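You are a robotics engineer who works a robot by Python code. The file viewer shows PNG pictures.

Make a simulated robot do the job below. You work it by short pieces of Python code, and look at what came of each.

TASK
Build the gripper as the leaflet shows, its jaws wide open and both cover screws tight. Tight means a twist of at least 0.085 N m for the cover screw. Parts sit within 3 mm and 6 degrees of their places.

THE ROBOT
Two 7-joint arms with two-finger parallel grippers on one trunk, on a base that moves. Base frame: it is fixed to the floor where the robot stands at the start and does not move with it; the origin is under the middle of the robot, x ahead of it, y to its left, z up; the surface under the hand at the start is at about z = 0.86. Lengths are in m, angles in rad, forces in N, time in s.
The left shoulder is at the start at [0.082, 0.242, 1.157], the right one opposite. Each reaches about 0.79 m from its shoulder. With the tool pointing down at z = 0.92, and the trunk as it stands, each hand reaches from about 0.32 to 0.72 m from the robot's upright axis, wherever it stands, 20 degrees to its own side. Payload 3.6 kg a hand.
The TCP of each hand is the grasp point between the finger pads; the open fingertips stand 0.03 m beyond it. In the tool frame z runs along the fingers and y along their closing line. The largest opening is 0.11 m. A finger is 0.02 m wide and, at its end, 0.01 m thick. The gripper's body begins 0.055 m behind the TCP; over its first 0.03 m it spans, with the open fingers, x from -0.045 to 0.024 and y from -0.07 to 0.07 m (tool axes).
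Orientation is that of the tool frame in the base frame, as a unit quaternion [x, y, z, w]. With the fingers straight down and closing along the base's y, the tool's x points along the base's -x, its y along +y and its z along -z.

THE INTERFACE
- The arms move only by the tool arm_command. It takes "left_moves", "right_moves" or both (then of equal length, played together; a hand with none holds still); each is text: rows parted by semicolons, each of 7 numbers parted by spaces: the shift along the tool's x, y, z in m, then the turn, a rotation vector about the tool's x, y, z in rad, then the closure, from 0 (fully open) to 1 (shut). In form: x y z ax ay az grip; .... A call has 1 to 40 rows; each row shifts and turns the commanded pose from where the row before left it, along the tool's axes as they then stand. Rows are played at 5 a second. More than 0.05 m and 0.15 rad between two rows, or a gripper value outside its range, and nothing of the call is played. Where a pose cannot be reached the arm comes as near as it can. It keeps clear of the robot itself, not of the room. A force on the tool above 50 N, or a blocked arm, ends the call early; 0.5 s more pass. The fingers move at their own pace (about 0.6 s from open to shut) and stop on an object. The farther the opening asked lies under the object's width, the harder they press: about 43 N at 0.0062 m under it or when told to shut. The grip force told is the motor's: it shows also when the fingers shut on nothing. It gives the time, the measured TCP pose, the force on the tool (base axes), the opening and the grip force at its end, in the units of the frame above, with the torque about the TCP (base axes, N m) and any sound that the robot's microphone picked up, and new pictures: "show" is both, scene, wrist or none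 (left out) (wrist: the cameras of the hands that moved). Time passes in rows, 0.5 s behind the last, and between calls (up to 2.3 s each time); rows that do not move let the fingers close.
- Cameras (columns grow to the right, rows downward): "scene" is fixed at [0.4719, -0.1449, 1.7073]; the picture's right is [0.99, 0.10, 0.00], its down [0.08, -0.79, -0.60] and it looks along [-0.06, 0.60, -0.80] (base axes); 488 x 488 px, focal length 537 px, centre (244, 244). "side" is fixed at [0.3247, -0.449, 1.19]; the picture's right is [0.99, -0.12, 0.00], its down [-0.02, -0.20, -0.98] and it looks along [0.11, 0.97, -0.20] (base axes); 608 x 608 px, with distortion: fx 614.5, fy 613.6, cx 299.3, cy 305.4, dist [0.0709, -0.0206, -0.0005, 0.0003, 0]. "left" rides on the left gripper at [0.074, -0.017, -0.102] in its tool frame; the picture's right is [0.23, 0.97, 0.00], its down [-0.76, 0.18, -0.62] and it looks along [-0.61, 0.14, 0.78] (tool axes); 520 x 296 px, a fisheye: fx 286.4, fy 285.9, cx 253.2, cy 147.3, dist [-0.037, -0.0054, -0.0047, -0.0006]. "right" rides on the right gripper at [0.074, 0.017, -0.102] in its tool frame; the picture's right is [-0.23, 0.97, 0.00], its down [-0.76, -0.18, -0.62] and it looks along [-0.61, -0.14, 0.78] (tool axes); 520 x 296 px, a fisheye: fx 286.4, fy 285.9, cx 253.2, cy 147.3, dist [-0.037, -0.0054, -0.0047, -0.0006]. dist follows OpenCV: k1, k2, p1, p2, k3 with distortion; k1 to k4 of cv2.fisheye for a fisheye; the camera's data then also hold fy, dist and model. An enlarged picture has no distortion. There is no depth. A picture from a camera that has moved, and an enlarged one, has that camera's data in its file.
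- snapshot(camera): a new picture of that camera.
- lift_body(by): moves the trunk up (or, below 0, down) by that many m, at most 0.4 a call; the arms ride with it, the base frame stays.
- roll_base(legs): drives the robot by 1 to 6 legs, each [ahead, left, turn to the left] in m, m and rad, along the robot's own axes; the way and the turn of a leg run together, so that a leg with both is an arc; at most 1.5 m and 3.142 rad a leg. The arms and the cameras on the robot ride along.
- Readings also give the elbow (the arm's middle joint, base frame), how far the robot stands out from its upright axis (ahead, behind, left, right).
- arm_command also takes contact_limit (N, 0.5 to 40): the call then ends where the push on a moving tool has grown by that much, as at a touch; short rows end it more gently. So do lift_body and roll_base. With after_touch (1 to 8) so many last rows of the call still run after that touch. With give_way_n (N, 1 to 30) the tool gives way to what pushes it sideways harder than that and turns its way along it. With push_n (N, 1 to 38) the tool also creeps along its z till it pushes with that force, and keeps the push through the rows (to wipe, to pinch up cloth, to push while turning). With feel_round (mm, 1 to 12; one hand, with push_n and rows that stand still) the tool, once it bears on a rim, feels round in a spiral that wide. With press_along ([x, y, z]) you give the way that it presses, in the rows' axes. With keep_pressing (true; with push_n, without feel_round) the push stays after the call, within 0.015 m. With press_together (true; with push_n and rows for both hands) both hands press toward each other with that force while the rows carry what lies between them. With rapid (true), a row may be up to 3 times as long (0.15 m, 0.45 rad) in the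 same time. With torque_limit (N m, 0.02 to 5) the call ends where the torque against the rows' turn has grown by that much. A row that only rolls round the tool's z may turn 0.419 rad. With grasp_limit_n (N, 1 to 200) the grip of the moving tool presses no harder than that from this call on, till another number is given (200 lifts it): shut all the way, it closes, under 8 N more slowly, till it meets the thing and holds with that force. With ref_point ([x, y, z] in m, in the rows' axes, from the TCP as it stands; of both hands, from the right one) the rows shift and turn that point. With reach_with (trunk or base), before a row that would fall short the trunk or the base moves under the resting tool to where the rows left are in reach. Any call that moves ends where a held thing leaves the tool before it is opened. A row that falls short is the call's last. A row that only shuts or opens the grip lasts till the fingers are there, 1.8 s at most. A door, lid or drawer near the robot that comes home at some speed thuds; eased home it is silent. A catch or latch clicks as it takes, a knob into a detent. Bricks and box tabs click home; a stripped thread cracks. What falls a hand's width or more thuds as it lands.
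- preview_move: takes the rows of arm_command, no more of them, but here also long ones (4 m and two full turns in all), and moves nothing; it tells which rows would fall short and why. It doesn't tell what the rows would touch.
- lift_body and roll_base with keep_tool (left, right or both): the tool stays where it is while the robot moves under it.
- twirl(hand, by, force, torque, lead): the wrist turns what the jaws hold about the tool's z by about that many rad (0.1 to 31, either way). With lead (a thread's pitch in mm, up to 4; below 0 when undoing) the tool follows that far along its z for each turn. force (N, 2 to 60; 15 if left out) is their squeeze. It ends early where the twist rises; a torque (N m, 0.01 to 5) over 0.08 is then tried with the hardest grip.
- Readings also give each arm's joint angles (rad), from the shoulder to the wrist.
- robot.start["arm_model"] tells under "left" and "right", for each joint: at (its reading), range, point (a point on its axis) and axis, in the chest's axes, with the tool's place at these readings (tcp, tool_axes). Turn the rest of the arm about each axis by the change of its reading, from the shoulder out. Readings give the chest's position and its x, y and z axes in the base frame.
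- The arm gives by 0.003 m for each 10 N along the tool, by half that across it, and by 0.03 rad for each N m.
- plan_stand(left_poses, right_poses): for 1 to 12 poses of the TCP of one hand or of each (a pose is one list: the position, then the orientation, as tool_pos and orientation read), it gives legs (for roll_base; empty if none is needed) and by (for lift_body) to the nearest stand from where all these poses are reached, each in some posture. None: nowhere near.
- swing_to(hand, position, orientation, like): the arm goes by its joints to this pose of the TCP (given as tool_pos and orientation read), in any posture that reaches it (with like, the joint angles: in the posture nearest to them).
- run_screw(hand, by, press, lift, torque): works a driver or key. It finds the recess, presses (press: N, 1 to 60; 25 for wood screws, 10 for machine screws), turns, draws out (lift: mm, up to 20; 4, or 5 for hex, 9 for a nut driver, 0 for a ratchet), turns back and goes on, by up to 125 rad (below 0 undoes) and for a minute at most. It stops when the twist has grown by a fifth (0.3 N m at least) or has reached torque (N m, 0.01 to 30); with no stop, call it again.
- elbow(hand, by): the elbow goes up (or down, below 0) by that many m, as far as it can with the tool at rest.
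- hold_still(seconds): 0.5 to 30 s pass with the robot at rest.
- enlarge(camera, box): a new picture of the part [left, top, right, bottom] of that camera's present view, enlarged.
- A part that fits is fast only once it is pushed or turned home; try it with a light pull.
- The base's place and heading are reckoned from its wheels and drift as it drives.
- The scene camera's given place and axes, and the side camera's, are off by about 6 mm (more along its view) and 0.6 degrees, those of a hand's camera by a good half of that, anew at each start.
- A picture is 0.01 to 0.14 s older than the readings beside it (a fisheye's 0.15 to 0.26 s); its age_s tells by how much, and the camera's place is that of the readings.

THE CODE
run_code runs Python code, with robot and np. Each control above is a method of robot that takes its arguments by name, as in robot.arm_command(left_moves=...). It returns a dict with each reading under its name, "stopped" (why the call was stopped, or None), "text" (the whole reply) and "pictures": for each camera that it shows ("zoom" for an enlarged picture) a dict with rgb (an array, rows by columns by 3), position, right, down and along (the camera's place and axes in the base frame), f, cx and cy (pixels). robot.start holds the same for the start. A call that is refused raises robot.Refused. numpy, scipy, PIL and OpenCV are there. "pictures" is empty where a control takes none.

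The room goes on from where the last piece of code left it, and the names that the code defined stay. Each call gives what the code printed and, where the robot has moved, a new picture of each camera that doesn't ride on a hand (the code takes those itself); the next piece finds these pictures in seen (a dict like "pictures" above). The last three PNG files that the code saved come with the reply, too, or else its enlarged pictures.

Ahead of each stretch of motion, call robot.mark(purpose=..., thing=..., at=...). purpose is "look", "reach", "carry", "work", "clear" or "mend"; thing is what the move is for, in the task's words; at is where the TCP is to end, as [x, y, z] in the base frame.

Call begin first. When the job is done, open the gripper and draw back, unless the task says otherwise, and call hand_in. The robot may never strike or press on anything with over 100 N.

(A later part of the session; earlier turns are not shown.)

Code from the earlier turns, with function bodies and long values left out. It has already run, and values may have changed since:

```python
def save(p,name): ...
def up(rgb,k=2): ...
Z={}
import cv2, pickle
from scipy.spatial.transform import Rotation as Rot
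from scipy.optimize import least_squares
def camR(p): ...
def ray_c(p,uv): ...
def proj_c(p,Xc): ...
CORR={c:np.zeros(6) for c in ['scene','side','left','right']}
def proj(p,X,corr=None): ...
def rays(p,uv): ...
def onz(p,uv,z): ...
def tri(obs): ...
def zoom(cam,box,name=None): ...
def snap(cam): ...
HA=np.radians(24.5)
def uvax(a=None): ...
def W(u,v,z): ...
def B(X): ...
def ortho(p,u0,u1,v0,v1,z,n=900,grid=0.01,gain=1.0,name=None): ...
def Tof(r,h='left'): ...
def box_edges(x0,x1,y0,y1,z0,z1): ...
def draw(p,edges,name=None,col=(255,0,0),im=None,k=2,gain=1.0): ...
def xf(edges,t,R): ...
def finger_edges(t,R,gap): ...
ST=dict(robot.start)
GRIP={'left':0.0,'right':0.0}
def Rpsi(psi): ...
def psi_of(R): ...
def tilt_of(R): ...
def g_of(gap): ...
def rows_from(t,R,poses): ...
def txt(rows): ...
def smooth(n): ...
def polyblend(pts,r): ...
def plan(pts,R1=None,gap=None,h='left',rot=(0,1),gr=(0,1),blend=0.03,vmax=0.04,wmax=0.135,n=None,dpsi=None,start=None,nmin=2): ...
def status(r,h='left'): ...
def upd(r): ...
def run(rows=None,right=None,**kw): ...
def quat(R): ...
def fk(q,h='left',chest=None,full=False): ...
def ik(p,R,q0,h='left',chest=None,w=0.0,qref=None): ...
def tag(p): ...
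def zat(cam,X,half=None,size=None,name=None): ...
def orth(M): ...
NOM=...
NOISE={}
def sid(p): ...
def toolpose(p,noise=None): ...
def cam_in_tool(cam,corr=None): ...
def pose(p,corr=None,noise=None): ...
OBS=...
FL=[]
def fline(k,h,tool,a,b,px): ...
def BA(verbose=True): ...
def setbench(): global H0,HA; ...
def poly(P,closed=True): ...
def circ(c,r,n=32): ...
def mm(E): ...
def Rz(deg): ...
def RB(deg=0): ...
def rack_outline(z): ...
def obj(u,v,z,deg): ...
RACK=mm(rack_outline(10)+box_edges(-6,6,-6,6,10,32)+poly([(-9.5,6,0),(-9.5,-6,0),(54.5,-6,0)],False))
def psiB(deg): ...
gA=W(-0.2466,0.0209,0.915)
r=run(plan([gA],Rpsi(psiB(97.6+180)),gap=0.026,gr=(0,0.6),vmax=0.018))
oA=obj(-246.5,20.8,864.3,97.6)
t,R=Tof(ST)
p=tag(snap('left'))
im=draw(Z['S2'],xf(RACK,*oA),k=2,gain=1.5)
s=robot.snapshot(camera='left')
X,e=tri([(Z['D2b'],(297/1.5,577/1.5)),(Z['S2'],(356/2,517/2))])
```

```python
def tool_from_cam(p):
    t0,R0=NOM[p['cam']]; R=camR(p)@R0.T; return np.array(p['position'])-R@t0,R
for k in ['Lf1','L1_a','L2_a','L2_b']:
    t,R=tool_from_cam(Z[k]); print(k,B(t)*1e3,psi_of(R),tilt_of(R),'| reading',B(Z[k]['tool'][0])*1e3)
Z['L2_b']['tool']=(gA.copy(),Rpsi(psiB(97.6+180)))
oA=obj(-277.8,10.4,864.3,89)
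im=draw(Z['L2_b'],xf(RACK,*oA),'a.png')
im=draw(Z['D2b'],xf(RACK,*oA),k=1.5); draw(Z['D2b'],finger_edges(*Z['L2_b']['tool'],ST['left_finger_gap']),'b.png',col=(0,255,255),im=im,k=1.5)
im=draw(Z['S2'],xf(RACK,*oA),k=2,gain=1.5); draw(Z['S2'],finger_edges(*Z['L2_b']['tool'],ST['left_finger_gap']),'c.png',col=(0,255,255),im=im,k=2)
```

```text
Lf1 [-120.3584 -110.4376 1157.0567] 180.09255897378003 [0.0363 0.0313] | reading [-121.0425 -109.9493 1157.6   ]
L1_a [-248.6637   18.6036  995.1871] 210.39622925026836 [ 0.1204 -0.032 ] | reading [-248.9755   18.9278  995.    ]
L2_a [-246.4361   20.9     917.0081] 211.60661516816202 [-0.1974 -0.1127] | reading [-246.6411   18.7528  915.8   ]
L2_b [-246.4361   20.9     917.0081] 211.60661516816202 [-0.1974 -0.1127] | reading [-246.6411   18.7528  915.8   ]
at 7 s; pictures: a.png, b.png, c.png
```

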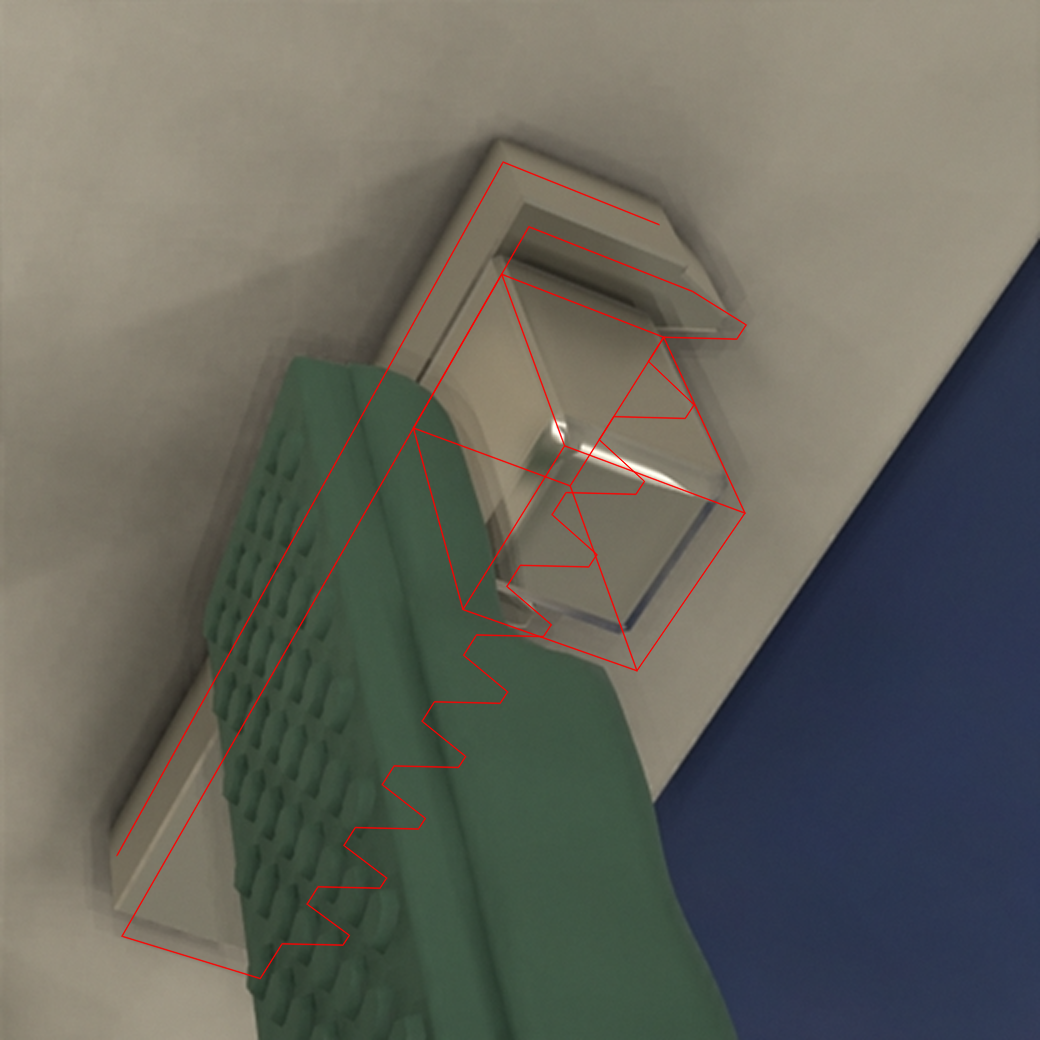

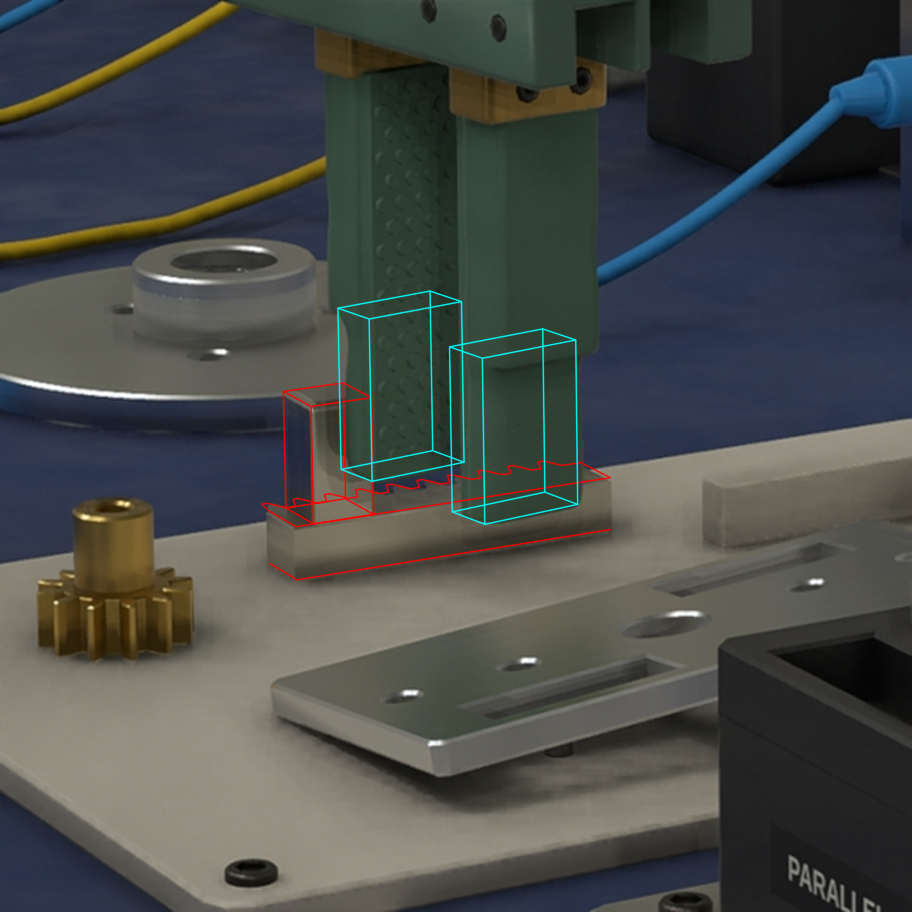

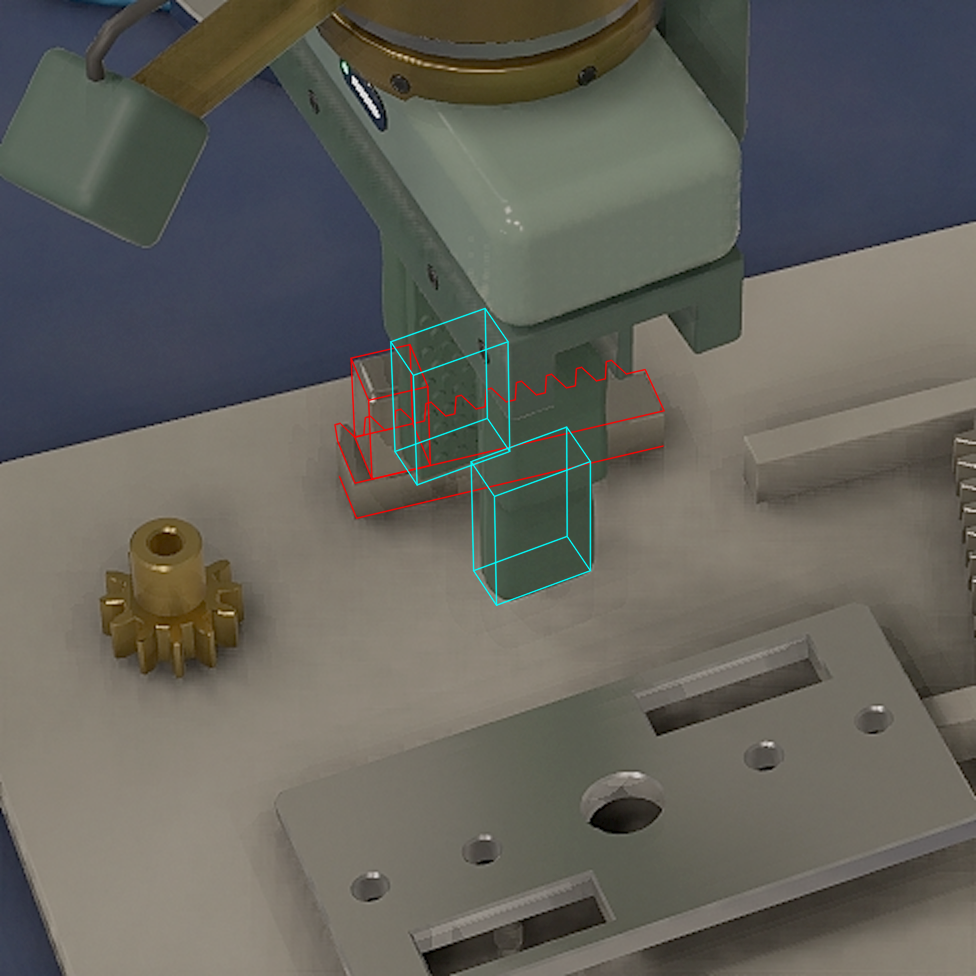

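```python
r=robot.hold_still(seconds=0.5); upd(r); status(ST); print(ST['left_joint angles'],ST['chest position'])
p=tag(snap('left')); t,R=tool_from_cam(p); print(B(t)*1e3,psi_of(R),tilt_of(R))
print(B(fk(np.array(ST['left_joint angles']))[0])*1e3)
Z['D2c']=zat('side',gA-[0,0,0.025],half=45)
print(np.abs(Z['D2c']['rgb'].astype(int)-Z['D2b']['rgb']).mean())
a=cv2.cvtColor(Z['D2b']['rgb'],cv2.COLOR_RGB2GRAY).astype(np.float32); b=cv2.cvtColor(Z['D2c']['rgb'],cv2.COLOR_RGB2GRAY).astype(np.float32)
print(cv2.phaseCorrelate(a[20:300,200:420].copy(),b[20:300,200:420].copy()))
draw(Z['D2c'],finger_edges(*Tof(ST),ST['left_finger_gap']),'b.png',col=(0,255,255),k=1.5);
```

```text
t=7.4 stop: None | pos [0.3732 0.6215 0.916 ] B [-246.55     18.7117  916.    ] psi 211.69 tilt [-0.33 -0.09] F [0.7, -0.4, 0.3] T [-0.01, 0.0, 0.01] gap 0.0252 gf 0.1
[1.408, 1.613, -1.414, 1.477, 2.112, -1.676, 0.923] [0.0622, 0.0004, 1.16]
[-246.3041   20.9154  917.2368] 211.59090967725825 [-0.1673 -0.1123]
[-246.7598   19.3174  916.247 ]
0.9276153479916898
((0.782709760276532, -0.12389307721466025), 0.984573935755977)
at 7 s; pictures: scene, side, b.png
```

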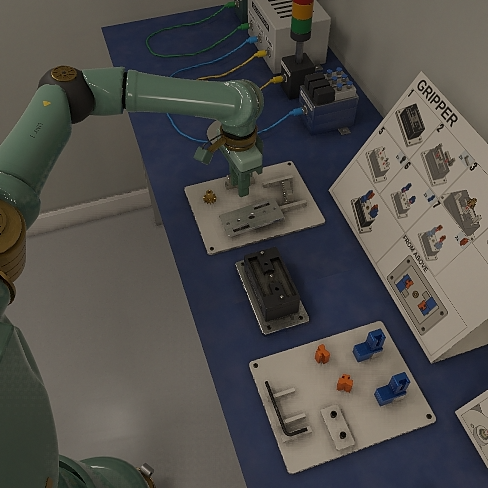

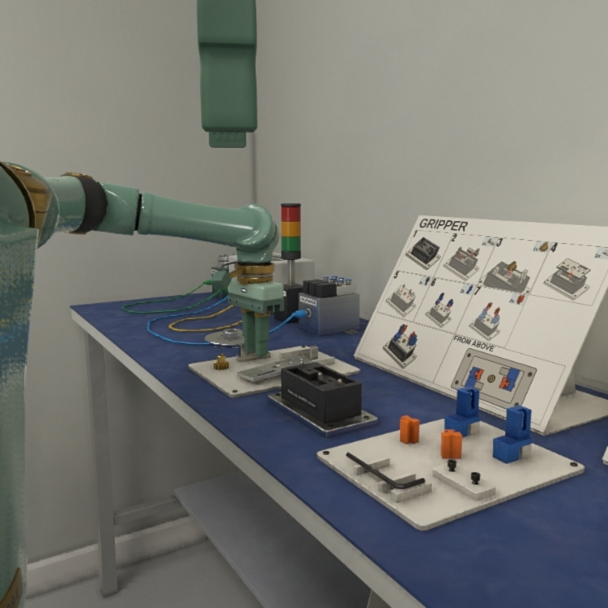

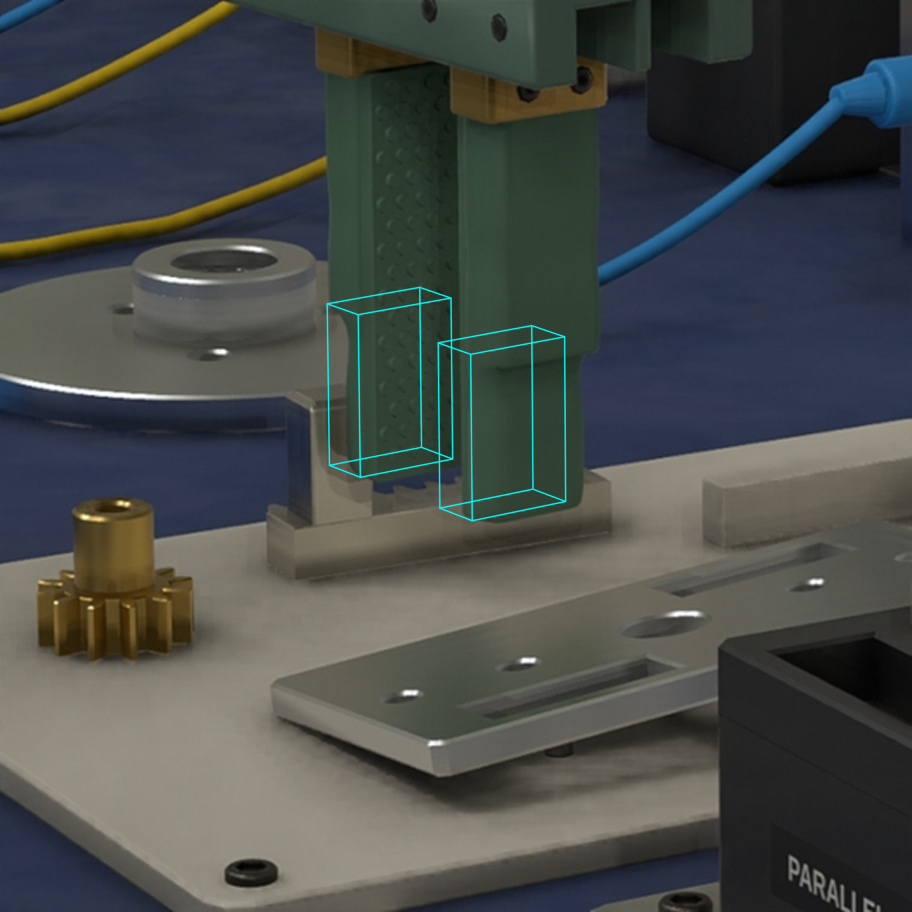

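```python
Z['L2_c']=tag(zoom('left',[85,0,195,150],'a.png'))
Z['L2_f']=tag(zoom('left',[205,65,335,195],'b.png'))
Z['L2_h']=tag(zoom('left',[0,0,60,70]))
Z['L2_p']=tag(zoom('left',[285,0,355,50]))
Z['D2f']=zat('side',gA-[0,0,0.02],half=25)
im=np.zeros((608,1648,3),np.uint8); im[:520,:520]=Z['L2_h']['rgb']; im[:520,520:1040]=Z['L2_p']['rgb']; im[:,1040:]=Z['D2f']['rgb']; save(im,'c.png')
```

```text
at 7 s; pictures: a.png, b.png, c.png
```

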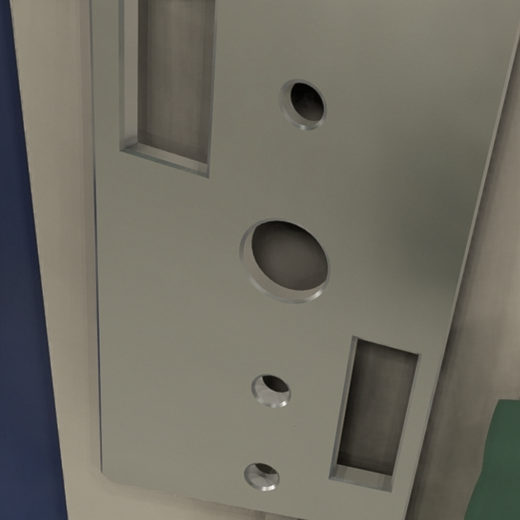

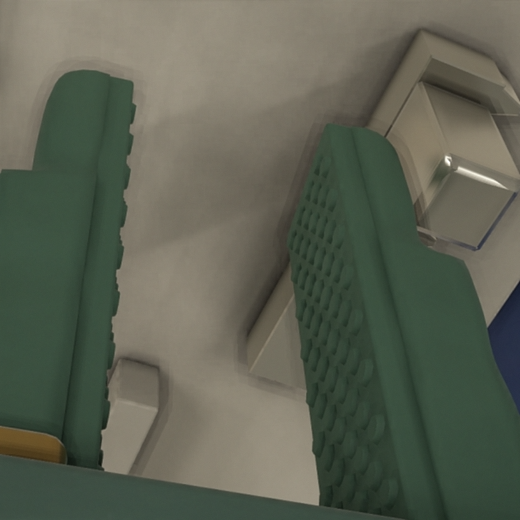

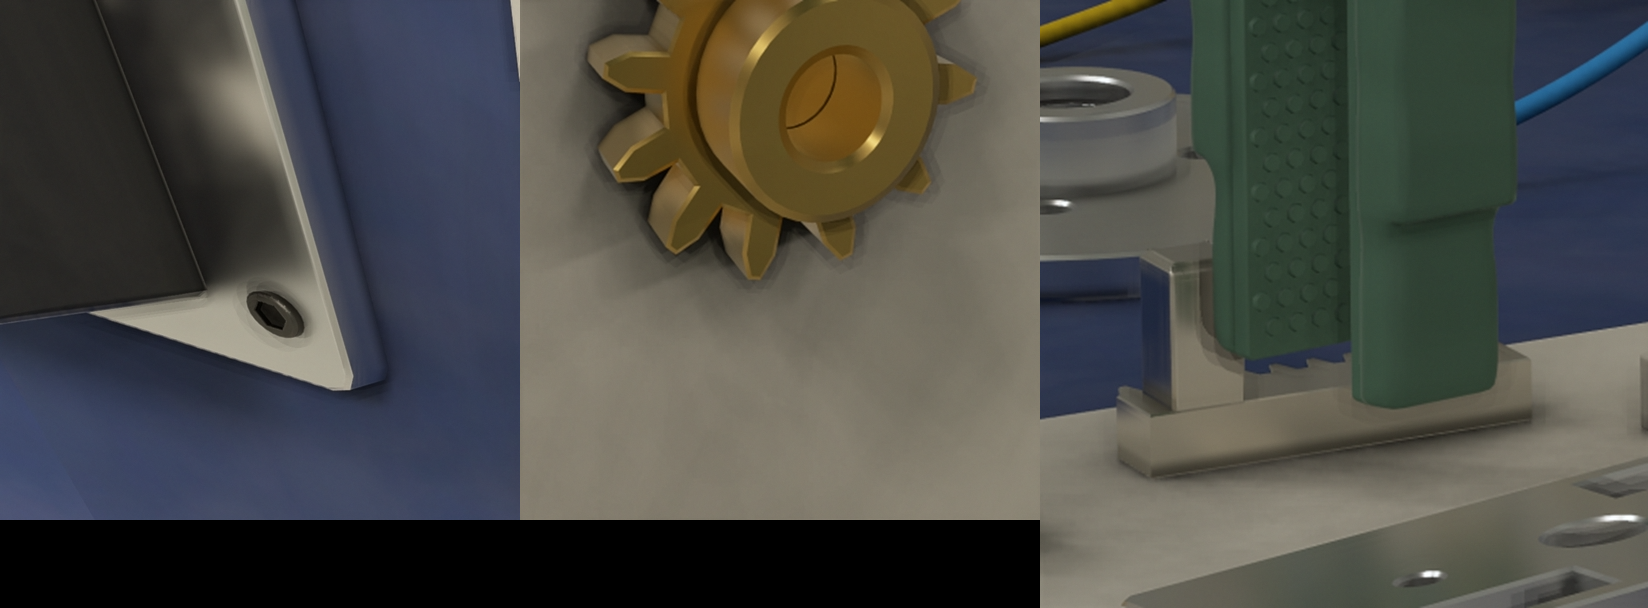

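```python
OBS['cov2'].append(('L2_c',303,104)); OBS['covc'].append(('L2_c',284,260.5)); OBS['cov3'].append(('L2_c',271,391)); OBS['cov4'].append(('L2_c',262,477))
OBS['pl_BL'].append(('L2_h',270,315)); OBS['pinion'].append(('L2_p',316,108))
OBS['slotA_fo']=[('L2_c',120,151),('L1_c',120,81),('L_cov',111,336),('D_cov',430,311)]
OBS['slotB_no']=[('L2_c',421,353),('L1_c',412,300),('L_cov',363,375),('D_cov',399,240)]
OBS['rail2n']=[('L2_f',157,409),('L1_a',208,487),('L1_b',418,156)]
g2=0.0126
fline('L2_f','left',None,[-.01,g2,.03],[.01,g2,.03],[(322,142),(292,232)])
fline('L2_f','left',None,[.01,g2,.03],[.01,g2+.003,.03],[(340,125)])
fline('L2_f','left',None,[.01,-g2,.03],[.01,-g2-.003,.03],[(122,78)])
fline('L2_f','left',None,[.01,-g2,.03],[.01,-g2,-.02],[(132,95),(123,195),(117,280)])
fline('D2f','left','L2_f',[-.01,g2,.03],[.01,g2,.03],[(225,356),(300,342)])
fline('D2f','left','L2_f',[.01,-g2,.03],[.01,-g2,0],[(312,380),(309,200)])
fline('D2f','left','L2_f',[-.01,-g2-.0095,.03],[-.01,-g2-.0095,.0],[(458,360)])
def BA(verbose=True,show=None):
    names=list(OBS); cams=['scene','side','left','right']
    skey={sid(Z[o[0]]):o[0] for n in names for o in OBS[n] if 'tool' in Z[o[0]]}; stops=sorted(skey)
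    alt={}
    for s in stops:
        t,R=Z[skey[s]]['tool']; t2,R2=tool_from_cam(Z[skey[s]]); alt[s]=np.r_[t2-t,Rot.from_matrix(R2@R.T).as_rotvec()]
    X0=np.array([tri([(Z[k],(u,v)) for k,u,v in OBS[n]])[0] for n in names])
    x0=np.r_[np.concatenate([CORR[c] for c in cams]),np.concatenate([NOISE.get(s,alt[s]/2) for s in stops]),X0.ravel(),0]
    ns=len(stops)
    keys=sorted({o[0] for n in names for o in OBS[n]}|{f[0] for f in FL})
    ob={k:np.array([(i,o[1],o[2]) for i,n in enumerate(names) for o in OBS[n] if o[0]==k]) for k in keys}
    def un(x): return {c:x[6*i:6*i+6] for i,c in enumerate(cams)},{s:x[24+6*i:30+6*i] for i,s in enumerate(stops)},x[24+6*ns:-1].reshape(-1,3),x[-1]
    def f(x,det=False):
        co,no,X,dg=un(x); res=[]; D=[]
        PS={k:pose(Z[k],co,no) for k in keys}
        for k in keys:
            o=ob[k]
            if not len(o): continue
            R,t=PS[k]; e=proj_c(Z[k],(X[o[:,0].astype(int)]-t)@R)-o[:,1:]
            res.append(e.ravel()/1.0)
            if det: D+=[(names[int(i)],k,ee) for i,ee in zip(o[:,0],e)]
        for k,h,tool,a,b,px in FL:
            R,t=PS[k]; tt,RR=toolpose(Z[k] if tool is None else Z[tool if isinstance(tool,str) else 'R_t'],no)
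            sh=np.array([0,np.sign(a[1])*dg,0])
            q=proj_c(Z[k],(np.array([tt+RR@(a+sh),tt+RR@(b+sh)])-t)@R); d=q[1]-q[0]; nn=np.array([-d[1],d[0]])/np.linalg.norm(d)
            e=(px-q[0])@nn; res.append(e/2.5); D.append(('finger',k,e))
        for c in cams:
            s=(0.006,0.0105) if c in('scene','side') else (0.003,0.006)
            res+= [co[c][:3]/s[0],co[c][3:]/s[1]]
        for s in stops: res+=[no[s][:3]/0.001,no[s][3:]/0.002,(no[s]-alt[s])[:3]/0.001,(no[s]-alt[s])[3:]/0.002]
        res.append([dg/0.0004])
        return D if det else np.concatenate(res)
    s=least_squares(f,x0,loss='soft_l1',f_scale=1.5,x_scale=1e-3,max_nfev=40)
    co,no,X,dg=un(s.x); CORR.update(co); NOISE.update(no)
    PT=dict(zip(names,X))
    if verbose:
        cov=np.linalg.inv(s.jac.T@s.jac); sd=np.sqrt(np.diag(cov))
        for i,c in enumerate(cams): print(c,(co[c][:3]*1e3).round(2),np.degrees(co[c][3:]).round(2),'sd',(sd[6*i:6*i+3]*1e3).round(2),np.degrees(sd[6*i+3:6*i+6]).round(2))
        for s_ in stops: print(skey[s_],'true-TCP',(no[s_][:3]*1e3).round(2),np.degrees(no[s_][3:]).round(2),' true-cam',((no[s_]-alt[s_])[:3]*1e3).round(2),np.degrees((no[s_]-alt[s_])[3:]).round(2))
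        print('dg',dg)
        for n,k,e in f(s.x,True):
            if np.abs(e).max()>2: print('  big',n,k,e.round(1))
        for n in (show or []): print(n,PT[n],(B(PT[n])*1e3).round(1))
    return PT
PT=BA(show=['dowelL','dowelR','holeL','holeR','axle','pinion','postB','tL_F','tL_B','tR_F','tR_B'])
```

```text
scene [-4.67  3.25  0.2 ] [ 0.6  -0.23  0.47] sd [2.53 2.4  2.36] [0.13 0.15 0.16]
side [ 3.05 -0.13 -0.04] [0.05 0.04 0.09] sd [1.37 1.51 2.46] [0.09 0.09 0.17]
left [-0.22 -3.22 -3.68] [ 0.08 -0.05 -0.02] sd [0.43 0.39 0.48] [0.15 0.13 0.1 ]
right [ 2.2  -1.99  0.81] [ 0.26 -0.19 -0.19] sd [2.13 2.32 1.76] [0.26 0.25 0.2 ]
L_cov true-TCP [ 0.25 -0.39  0.05] [-0.03 -0.01  0.07]  true-cam [0.41 0.43 0.59] [-0.06  0.03 -0.02]
L1_b true-TCP [-0.41 -0.62  0.08] [-0.02 -0.02 -0.05]  true-cam [-0.24 -0.2  -0.11] [ 0.04 -0.01  0.05]
L2_f true-TCP [1.93 0.83 0.23] [ 0.   -0.06 -0.03]  true-cam [-0.18  0.14 -1.01] [0.02 0.1  0.06]
R_t true-TCP [-0.66  0.34 -0.45] [0.05 0.05 0.02]  true-cam [-0.4  -0.39  0.56] [-0.03 -0.04  0.03]
dg 0.0010220041983762748
  big slotA_fo D_cov [ 2.7 -0.4]
  big slotB_no D_cov [-2.5  0.8]
  big finger Lf2 [-2.9 -1.5]
  big finger L2_f [1. 2.]
dowelL [0.4355 0.434  0.9242] [-50.   -1.5 924.2]
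dowelR [0.4766 0.3431 0.9247] [ 49.8  -1.5 924.7]
holeL [0.4445 0.4141 0.9166] [-28.1  -1.5 916.6]
holeR [0.4675 0.3629 0.9166] [ 27.9  -1.6 916.6]
axle [0.4561 0.3884 0.9203] [  0.   -1.6 920.3]
pinion [0.3127 0.6045 0.8901] [-255.9  -43.5  890.1]
postB [0.4788 0.6117 0.8992] [-194.2  110.9  899.2]
tL_F [0.3346 0.4759 0.8682] [-129.7  -76.3  868.2]
tL_B [0.4739 0.7252 0.8683] [-299.7  153.1  868.3]
tR_F [0.4415 0.2396 0.868 ] [129.7 -76.  868. ]
tR_B [0.7213 0.1805 0.8674] [298.6 154.8 867.4]
at 7 s; pictures: none, as the robot has not moved
```

```python
from scipy.ndimage import map_coordinates, gaussian_filter
setbench()
Z['L2_b']['tool']=Z['L2_f']['tool']
def fit_picks(items,o0,dof,prior=None,verbose=True):
    """items: (pic, model point mm, pixel) or (pic,(a,b) mm, [pixels]); dof subset of 'xyzabc' (world axes)"""
    t0,R0=o0; idx=['xyzabc'.index(d) for d in dof]
    def mk(x):
        d=np.zeros(6); d[idx]=x; return t0+d[:3],Rot.from_rotvec(d[3:]).as_matrix()@R0
    def f(x):
        t,R=mk(x); res=[]
        for p,m,px in items:
            m=np.array(m,float)/1000
            if m.ndim==1: res.append(proj(p,t+R@m)[0]-px)
            else:
                q=proj(p,t+m@R.T); d=q[1]-q[0]; n=np.array([-d[1],d[0]])/np.linalg.norm(d); res.append((np.atleast_2d(px)-q[0])@n)
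        if prior is not None: res.append(x/np.array(prior))
        return np.concatenate(res)
    s=least_squares(f,np.zeros(len(idx)),x_scale=1e-3,loss='soft_l1',f_scale=2)
    if verbose: print('res',s.fun.round(1))
    return mk(s.x)
def angB(R): return (psi_of(R)-(np.degrees(HA)-90))%360
def pr_obj(o,n=''): print(n,'B',(B(o[0])*1e3).round(2),'ang %.2f'%angB(o[1]),'tilt',np.degrees(RB().T@o[1][:,2])[:2].round(2))
def in_tool(o,p):
    t,R=toolpose(p); return R.T@(o[0]-t),R.T@o[1]
oA=fit_picks([(Z['L2_b'],(-9.5,-6,0),(249,69)),(Z['L2_b'],(-9.5,-6,10),(261,101)),(Z['L2_b'],(54.5,-6,10),(57,454)),(Z['L2_b'],(54.5,-6,0),(55,417)),
  (Z['L2_b'],(-6,-6,10),(248,127)),(Z['L2_b'],(5,5,33),(312,315)),(Z['L2_b'],(-5,5,33),(357,250)),
  (Z['D2f'],(-9.5,-6,0),(110,475)),(Z['D2f'],(54.5,-6,0),(491,421)),(Z['S2'],(-9.5,-6,0),(178,258)),(Z['S2'],(54.5,-6,10),(331,206))],oA,'xyzc')
pr_obj(oA,'rackA'); print(in_tool(oA,Z['L2_b'])[0]); pr_obj(toolpose(Z['L2_b']),'tool')
draw(Z['L2_b'],xf(RACK,*oA),'a.png');
```

```text
[0.4561 0.3885] 24.365727494461126
res [-0.7 -1.2  0.4 -1.7 -0.3  5.5 -0.9  2.6 -0.2 -3.7  2.9  2.2  3.3  0.   2.   5.1  1.3 -0.6 -0.6  2.4  1.2  1.2]
rackA B [-276.32   10.21  866.25] ang 88.51 tilt [0. 0.]
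[0.0084 0.0312 0.0501]
tool B [-246.37   22.74  916.23] ang 277.29 tilt [-0.03 -0.28]
at 7 s; pictures: a.png
```

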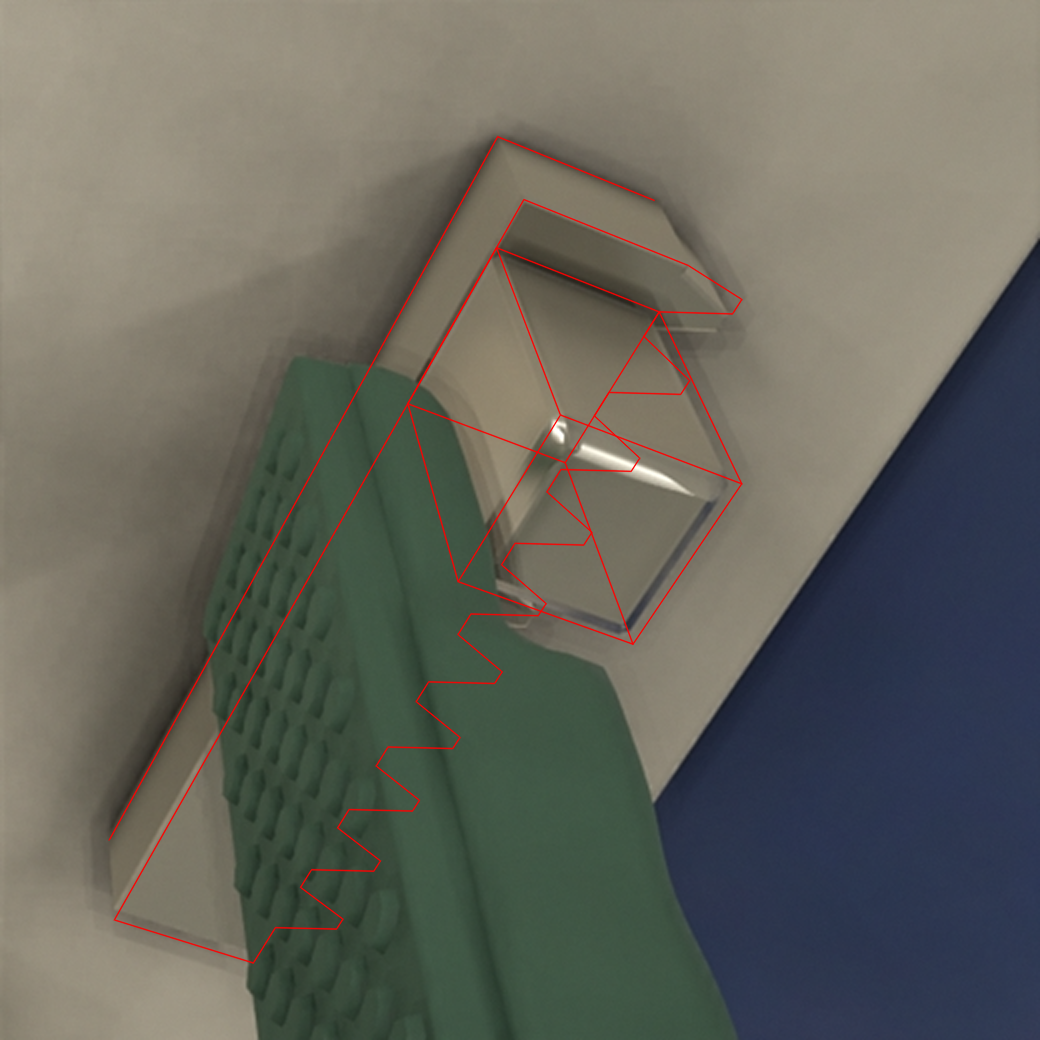

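```python
t0,R0=toolpose(Z['L2_b'])
gA=np.r_[oA[0][:2],0.9172]
robot.mark(purpose='mend',thing='first rack, which had shifted',at=list(gA))
rows=plan([t0+[0,0,0.026],gA+[0,0,0.026],gA],Rpsi(psiB(88.5+180)),start=(t0,R0),rot=(0.3,0.75),blend=0.009,vmax=0.011)
print(len(rows)); r=run(rows)
def mid_tool(p=None):
    p=p or tag(snap('left')); t,R=p['tool']; t2,R2=tool_from_cam(p)
    d=np.r_[t2-t,Rot.from_matrix(R2@R.T).as_rotvec()]
    NOISE.setdefault(sid(p),d*0.6); print('cam-TCP',(d[:3]*1e3).round(2),np.degrees(d[3:]).round(2))
    return toolpose(p)
T=mid_tool(); pr_obj(T,'tool')
Z['L3']=tag(zoom('left',[205,65,335,195]))
im=draw(Z['L3'],xf(RACK,*oA)); draw(Z['L3'],finger_edges(*T,ST['left_finger_gap']),'a.png',col=(0,255,255),im=im)
Z['D3']=zat('side',gA-[0,0,0.025],half=35)
im=draw(Z['D3'],xf(RACK,*oA),k=1.5); draw(Z['D3'],finger_edges(*T,ST['left_finger_gap']),'b.png',col=(0,255,255),im=im,k=1.5)
print(ST['left_joint angles'])
```

```text
10
t=9.7 stop: None | pos [0.351  0.6431 0.917 ] B [-275.2542    9.3293  917.    ] psi 202.96 tilt [0.07 0.25] F [0.0, -0.1, -0.1] T [0.03, -0.02, 0.0] gap 0.0252 gf 0.0
  >> left joints allow a turn about the tool's z of: [3.665, -2.269]
cam-TCP [-0.54  0.08 -0.94] [ 0.04 -0.15  0.12]
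tool B [-275.43    9.05  916.44] ang 268.67 tilt [-0.19  0.25]
[1.389, 1.679, -1.424, 1.473, 2.114, -1.635, 0.684]
at 10 s; pictures: scene, side, a.png, b.png
```

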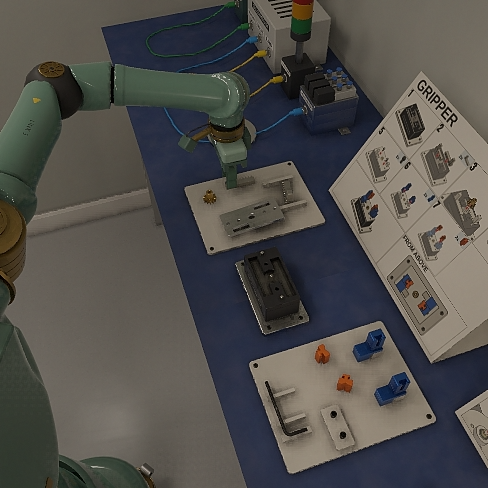

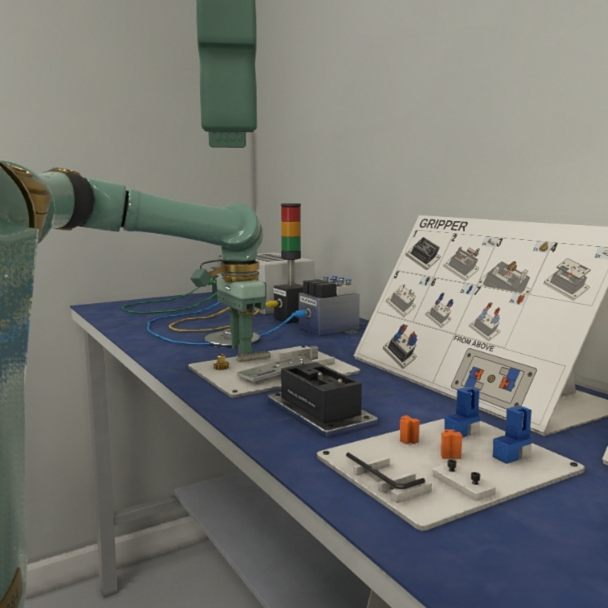

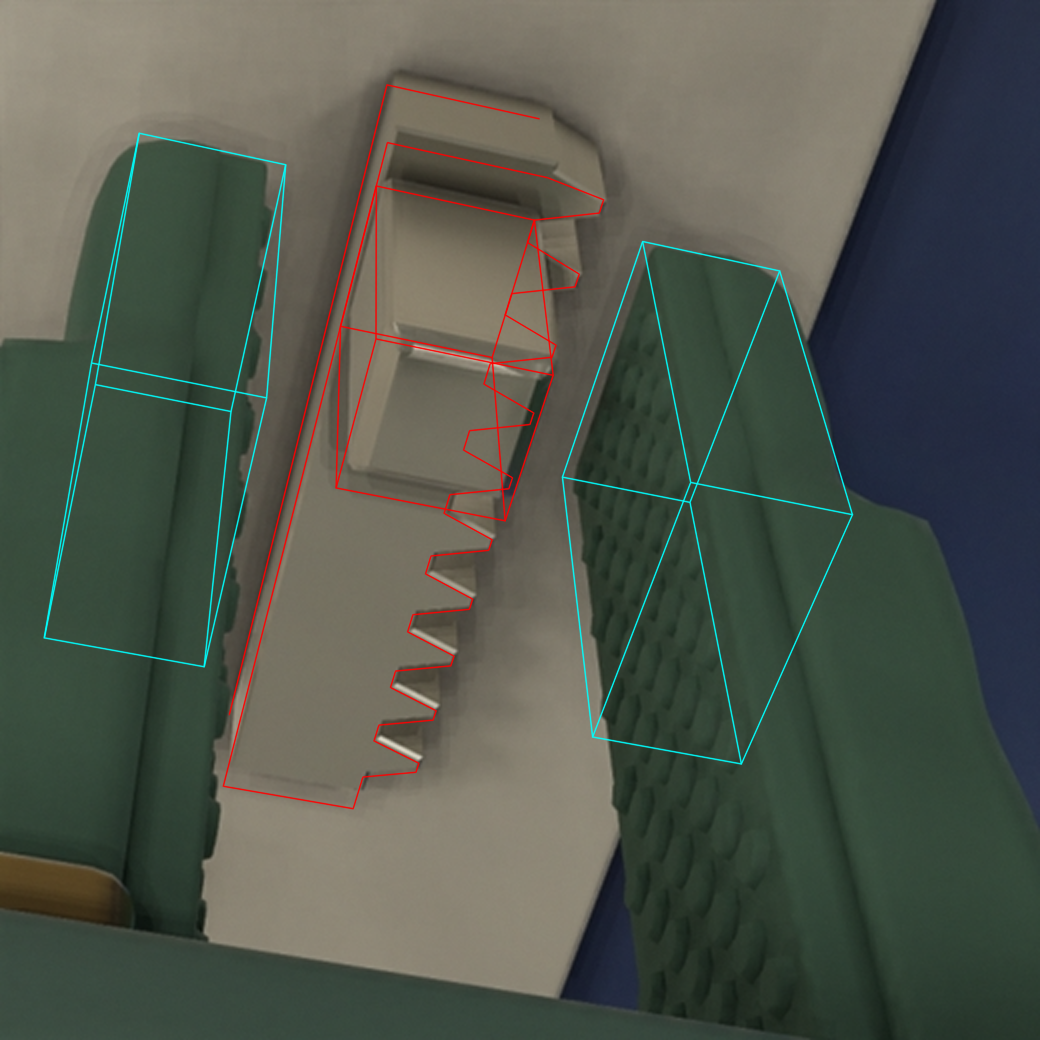

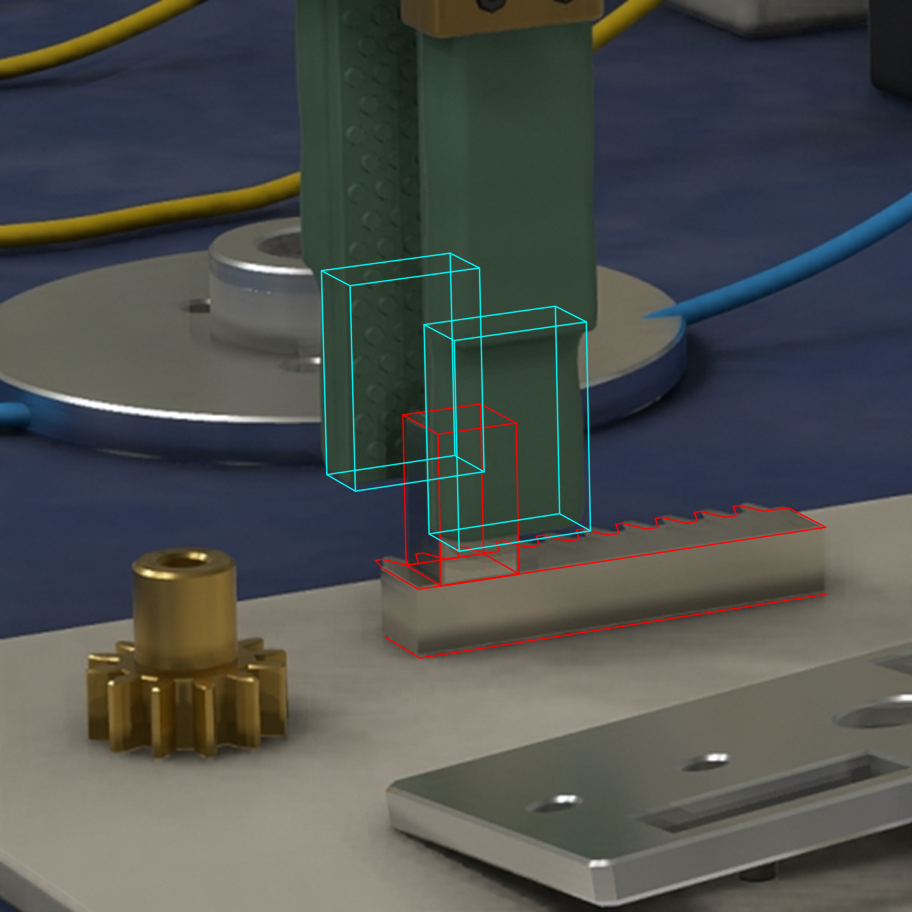

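```python
def still(n=1,gap=None,h='left'):
    g=GRIP[h] if gap is None else g_of(gap); return np.array([[0,0,0,0,0,0,g]]*n,float)
robot.mark(purpose='reach',thing='first rack',at=list(gA))
r=run(np.array([[0,0.001,0,0,0,0,g_of(0.016)],[0,0,0,0,0,0,g_of(0.004)]]))
T=mid_tool(); Z['L4']=tag(zoom('left',[205,65,335,195],'a.png'))
```

```text
t=10.2 stop: None | pos [0.3512 0.6438 0.9157] B [-275.8093    9.8002  915.7   ] psi 202.96 tilt [0.07 0.25] F [-1.3, -0.5, -0.2] T [-0.04, -0.01, 0.03] gap 0.0114 gf 34.0
  >> left joints allow a turn about the tool's z of: [3.665, -2.269]
cam-TCP [-0.2  -0.12 -0.96] [0.03 0.04 0.15]
at 10 s; pictures: scene, side, a.png
```

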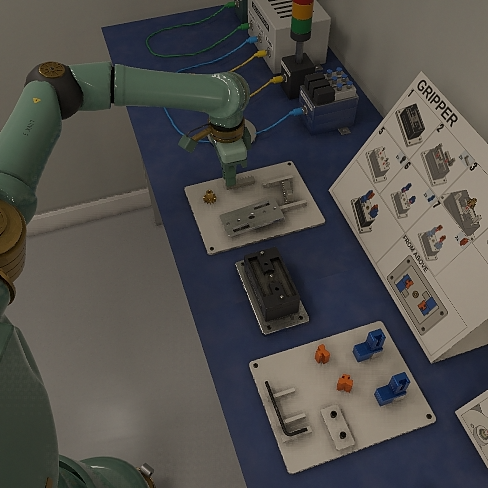

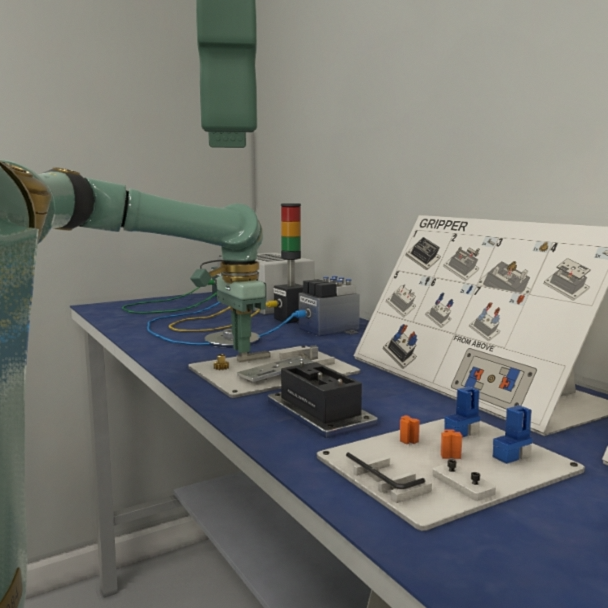

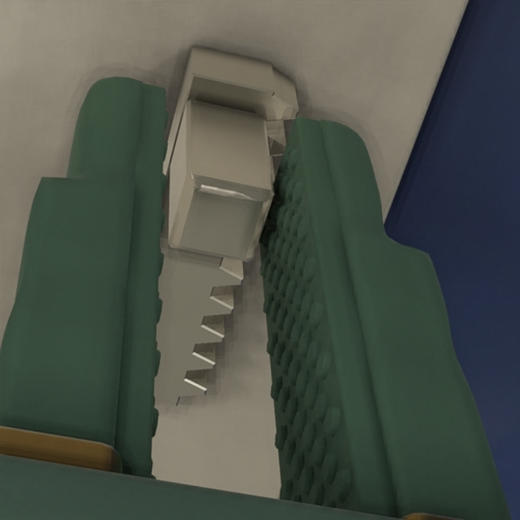

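```python
HT=0.9166
tgt=W(-0.037,-0.0205,HT+0.006+0.0505)
robot.mark(purpose='carry',thing='first rack',at=list(W(-0.040,-0.0205,0.9565)))
t0,R0=T
rows=plan([t0+[0,0,0.075],tgt+[0,0,0.02],tgt],Rpsi(psiB(180)),start=T,rot=(0.12,0.88),blend=[0.05,0.02],vmax=0.035)
print(len(rows),robot.preview_move(left_moves=txt(rows))['text'])
r=run(rows); T=mid_tool(); pr_obj(T,'tool'); print(ST['left_joint angles'])
p=tag(snap('left')); save(up(p['rgb']),'a.png')
Z['L5']=tag(zoom('left',[170,30,370,200],'b.png'))
Z['D5']=zat('side',W(-0.01,-0.01,0.925),half=45,name='c.png')
```

```text
20 every row is in reach
t=14.5 stop: None | pos [0.421  0.4139 0.9756] B [-37.5897 -21.4643 975.6   ] psi 114.34 tilt [-0.28 -0.23] F [-0.6, -0.4, -1.5] T [-0.02, 0.0, -0.01] gap 0.0113 gf 34.0
  >> left joints allow a turn about the tool's z of: [3.142, -2.967]
cam-TCP [ 0.04 -0.17  0.12] [-0.1  -0.13  0.1 ]
tool B [-37.48 -21.49 975.67] ang 180.03 tilt [ 0.18 -0.3 ]
[1.443, 1.393, -1.218, 1.965, 2.22, -2.018, 0.091]
at 15 s; pictures: scene, side, a.png, b.png, c.png
```

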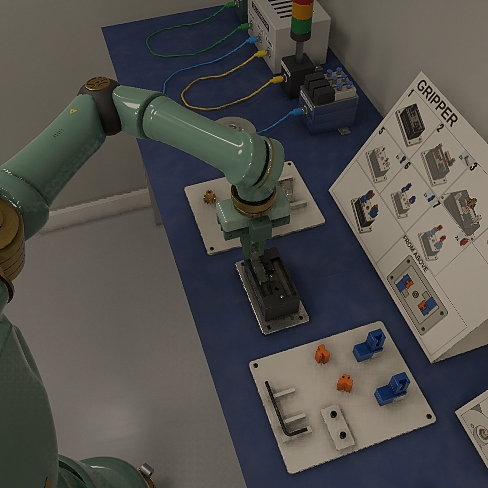

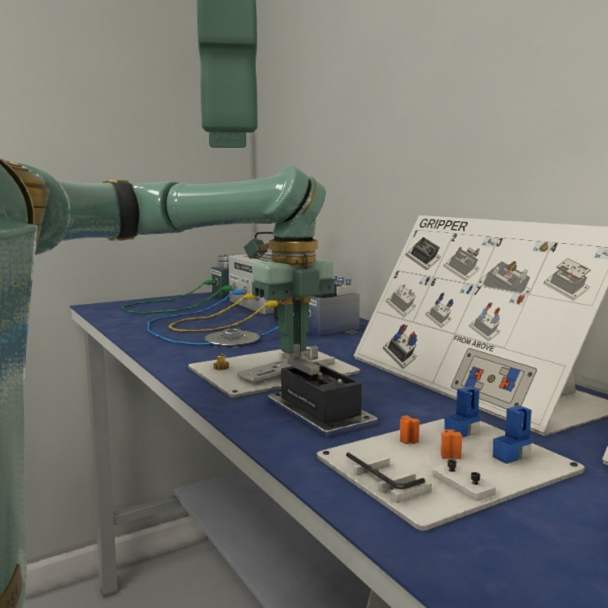

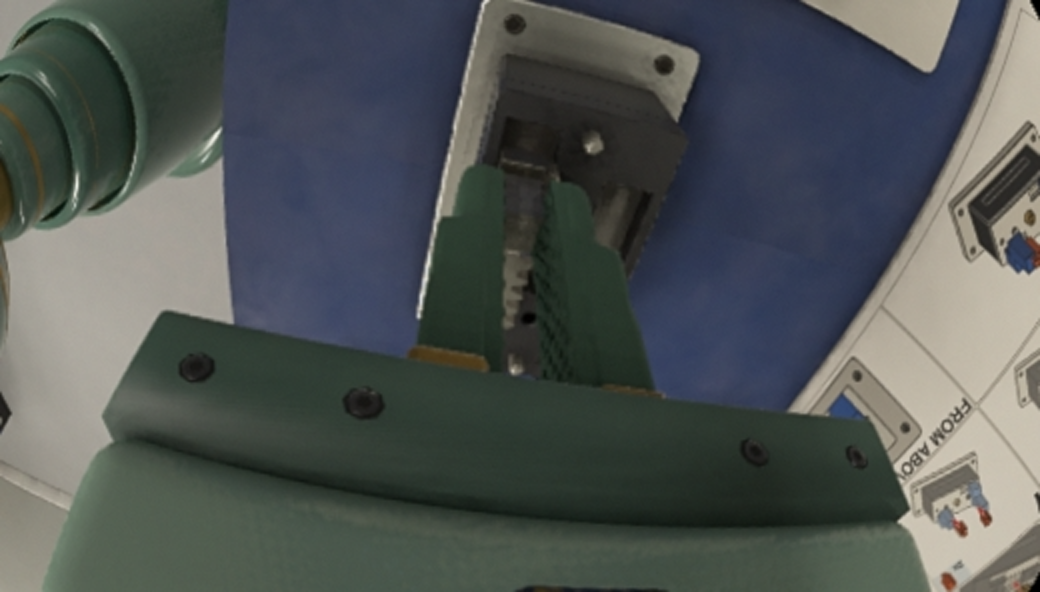

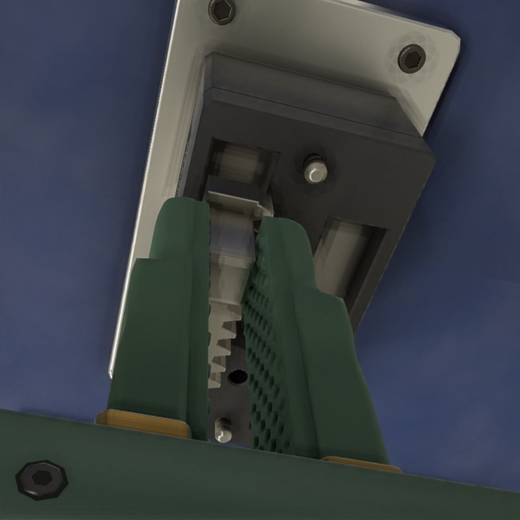

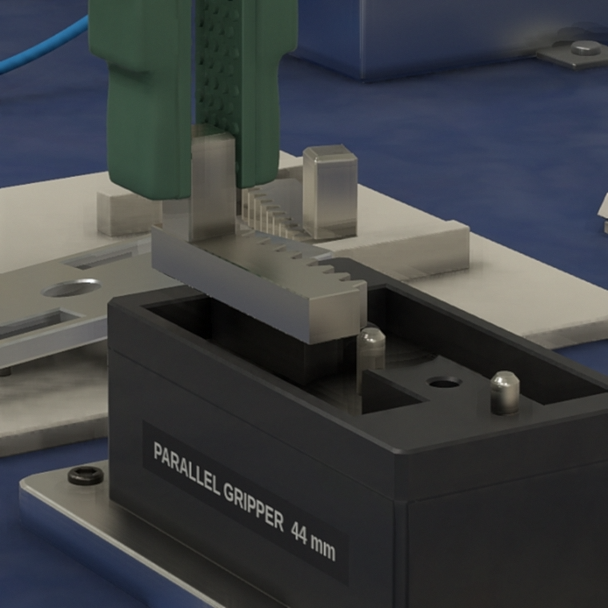

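```python
def gam(p,g=1.8): return (255*(p['rgb']/255.)**(1/g)).astype(np.uint8)
Z['L5a']=tag(zoom('left',[235,0,355,110])); save(up(gam(Z['L5a'],1.5)),'a.png')
Z['D5a']=zoom('side',[275,340,335,400]); save(up(gam(Z['D5a'],1.4),1.5),'b.png')
Z['S5']=zat('scene',W(-0.012,-0.015,0.925),half=35); save(up(gam(Z['S5'],1.8)),'c.png')
Z['L5b']=tag(zoom('left',[225,115,300,190]))
```

```text
at 15 s; pictures: a.png, b.png, c.png
```

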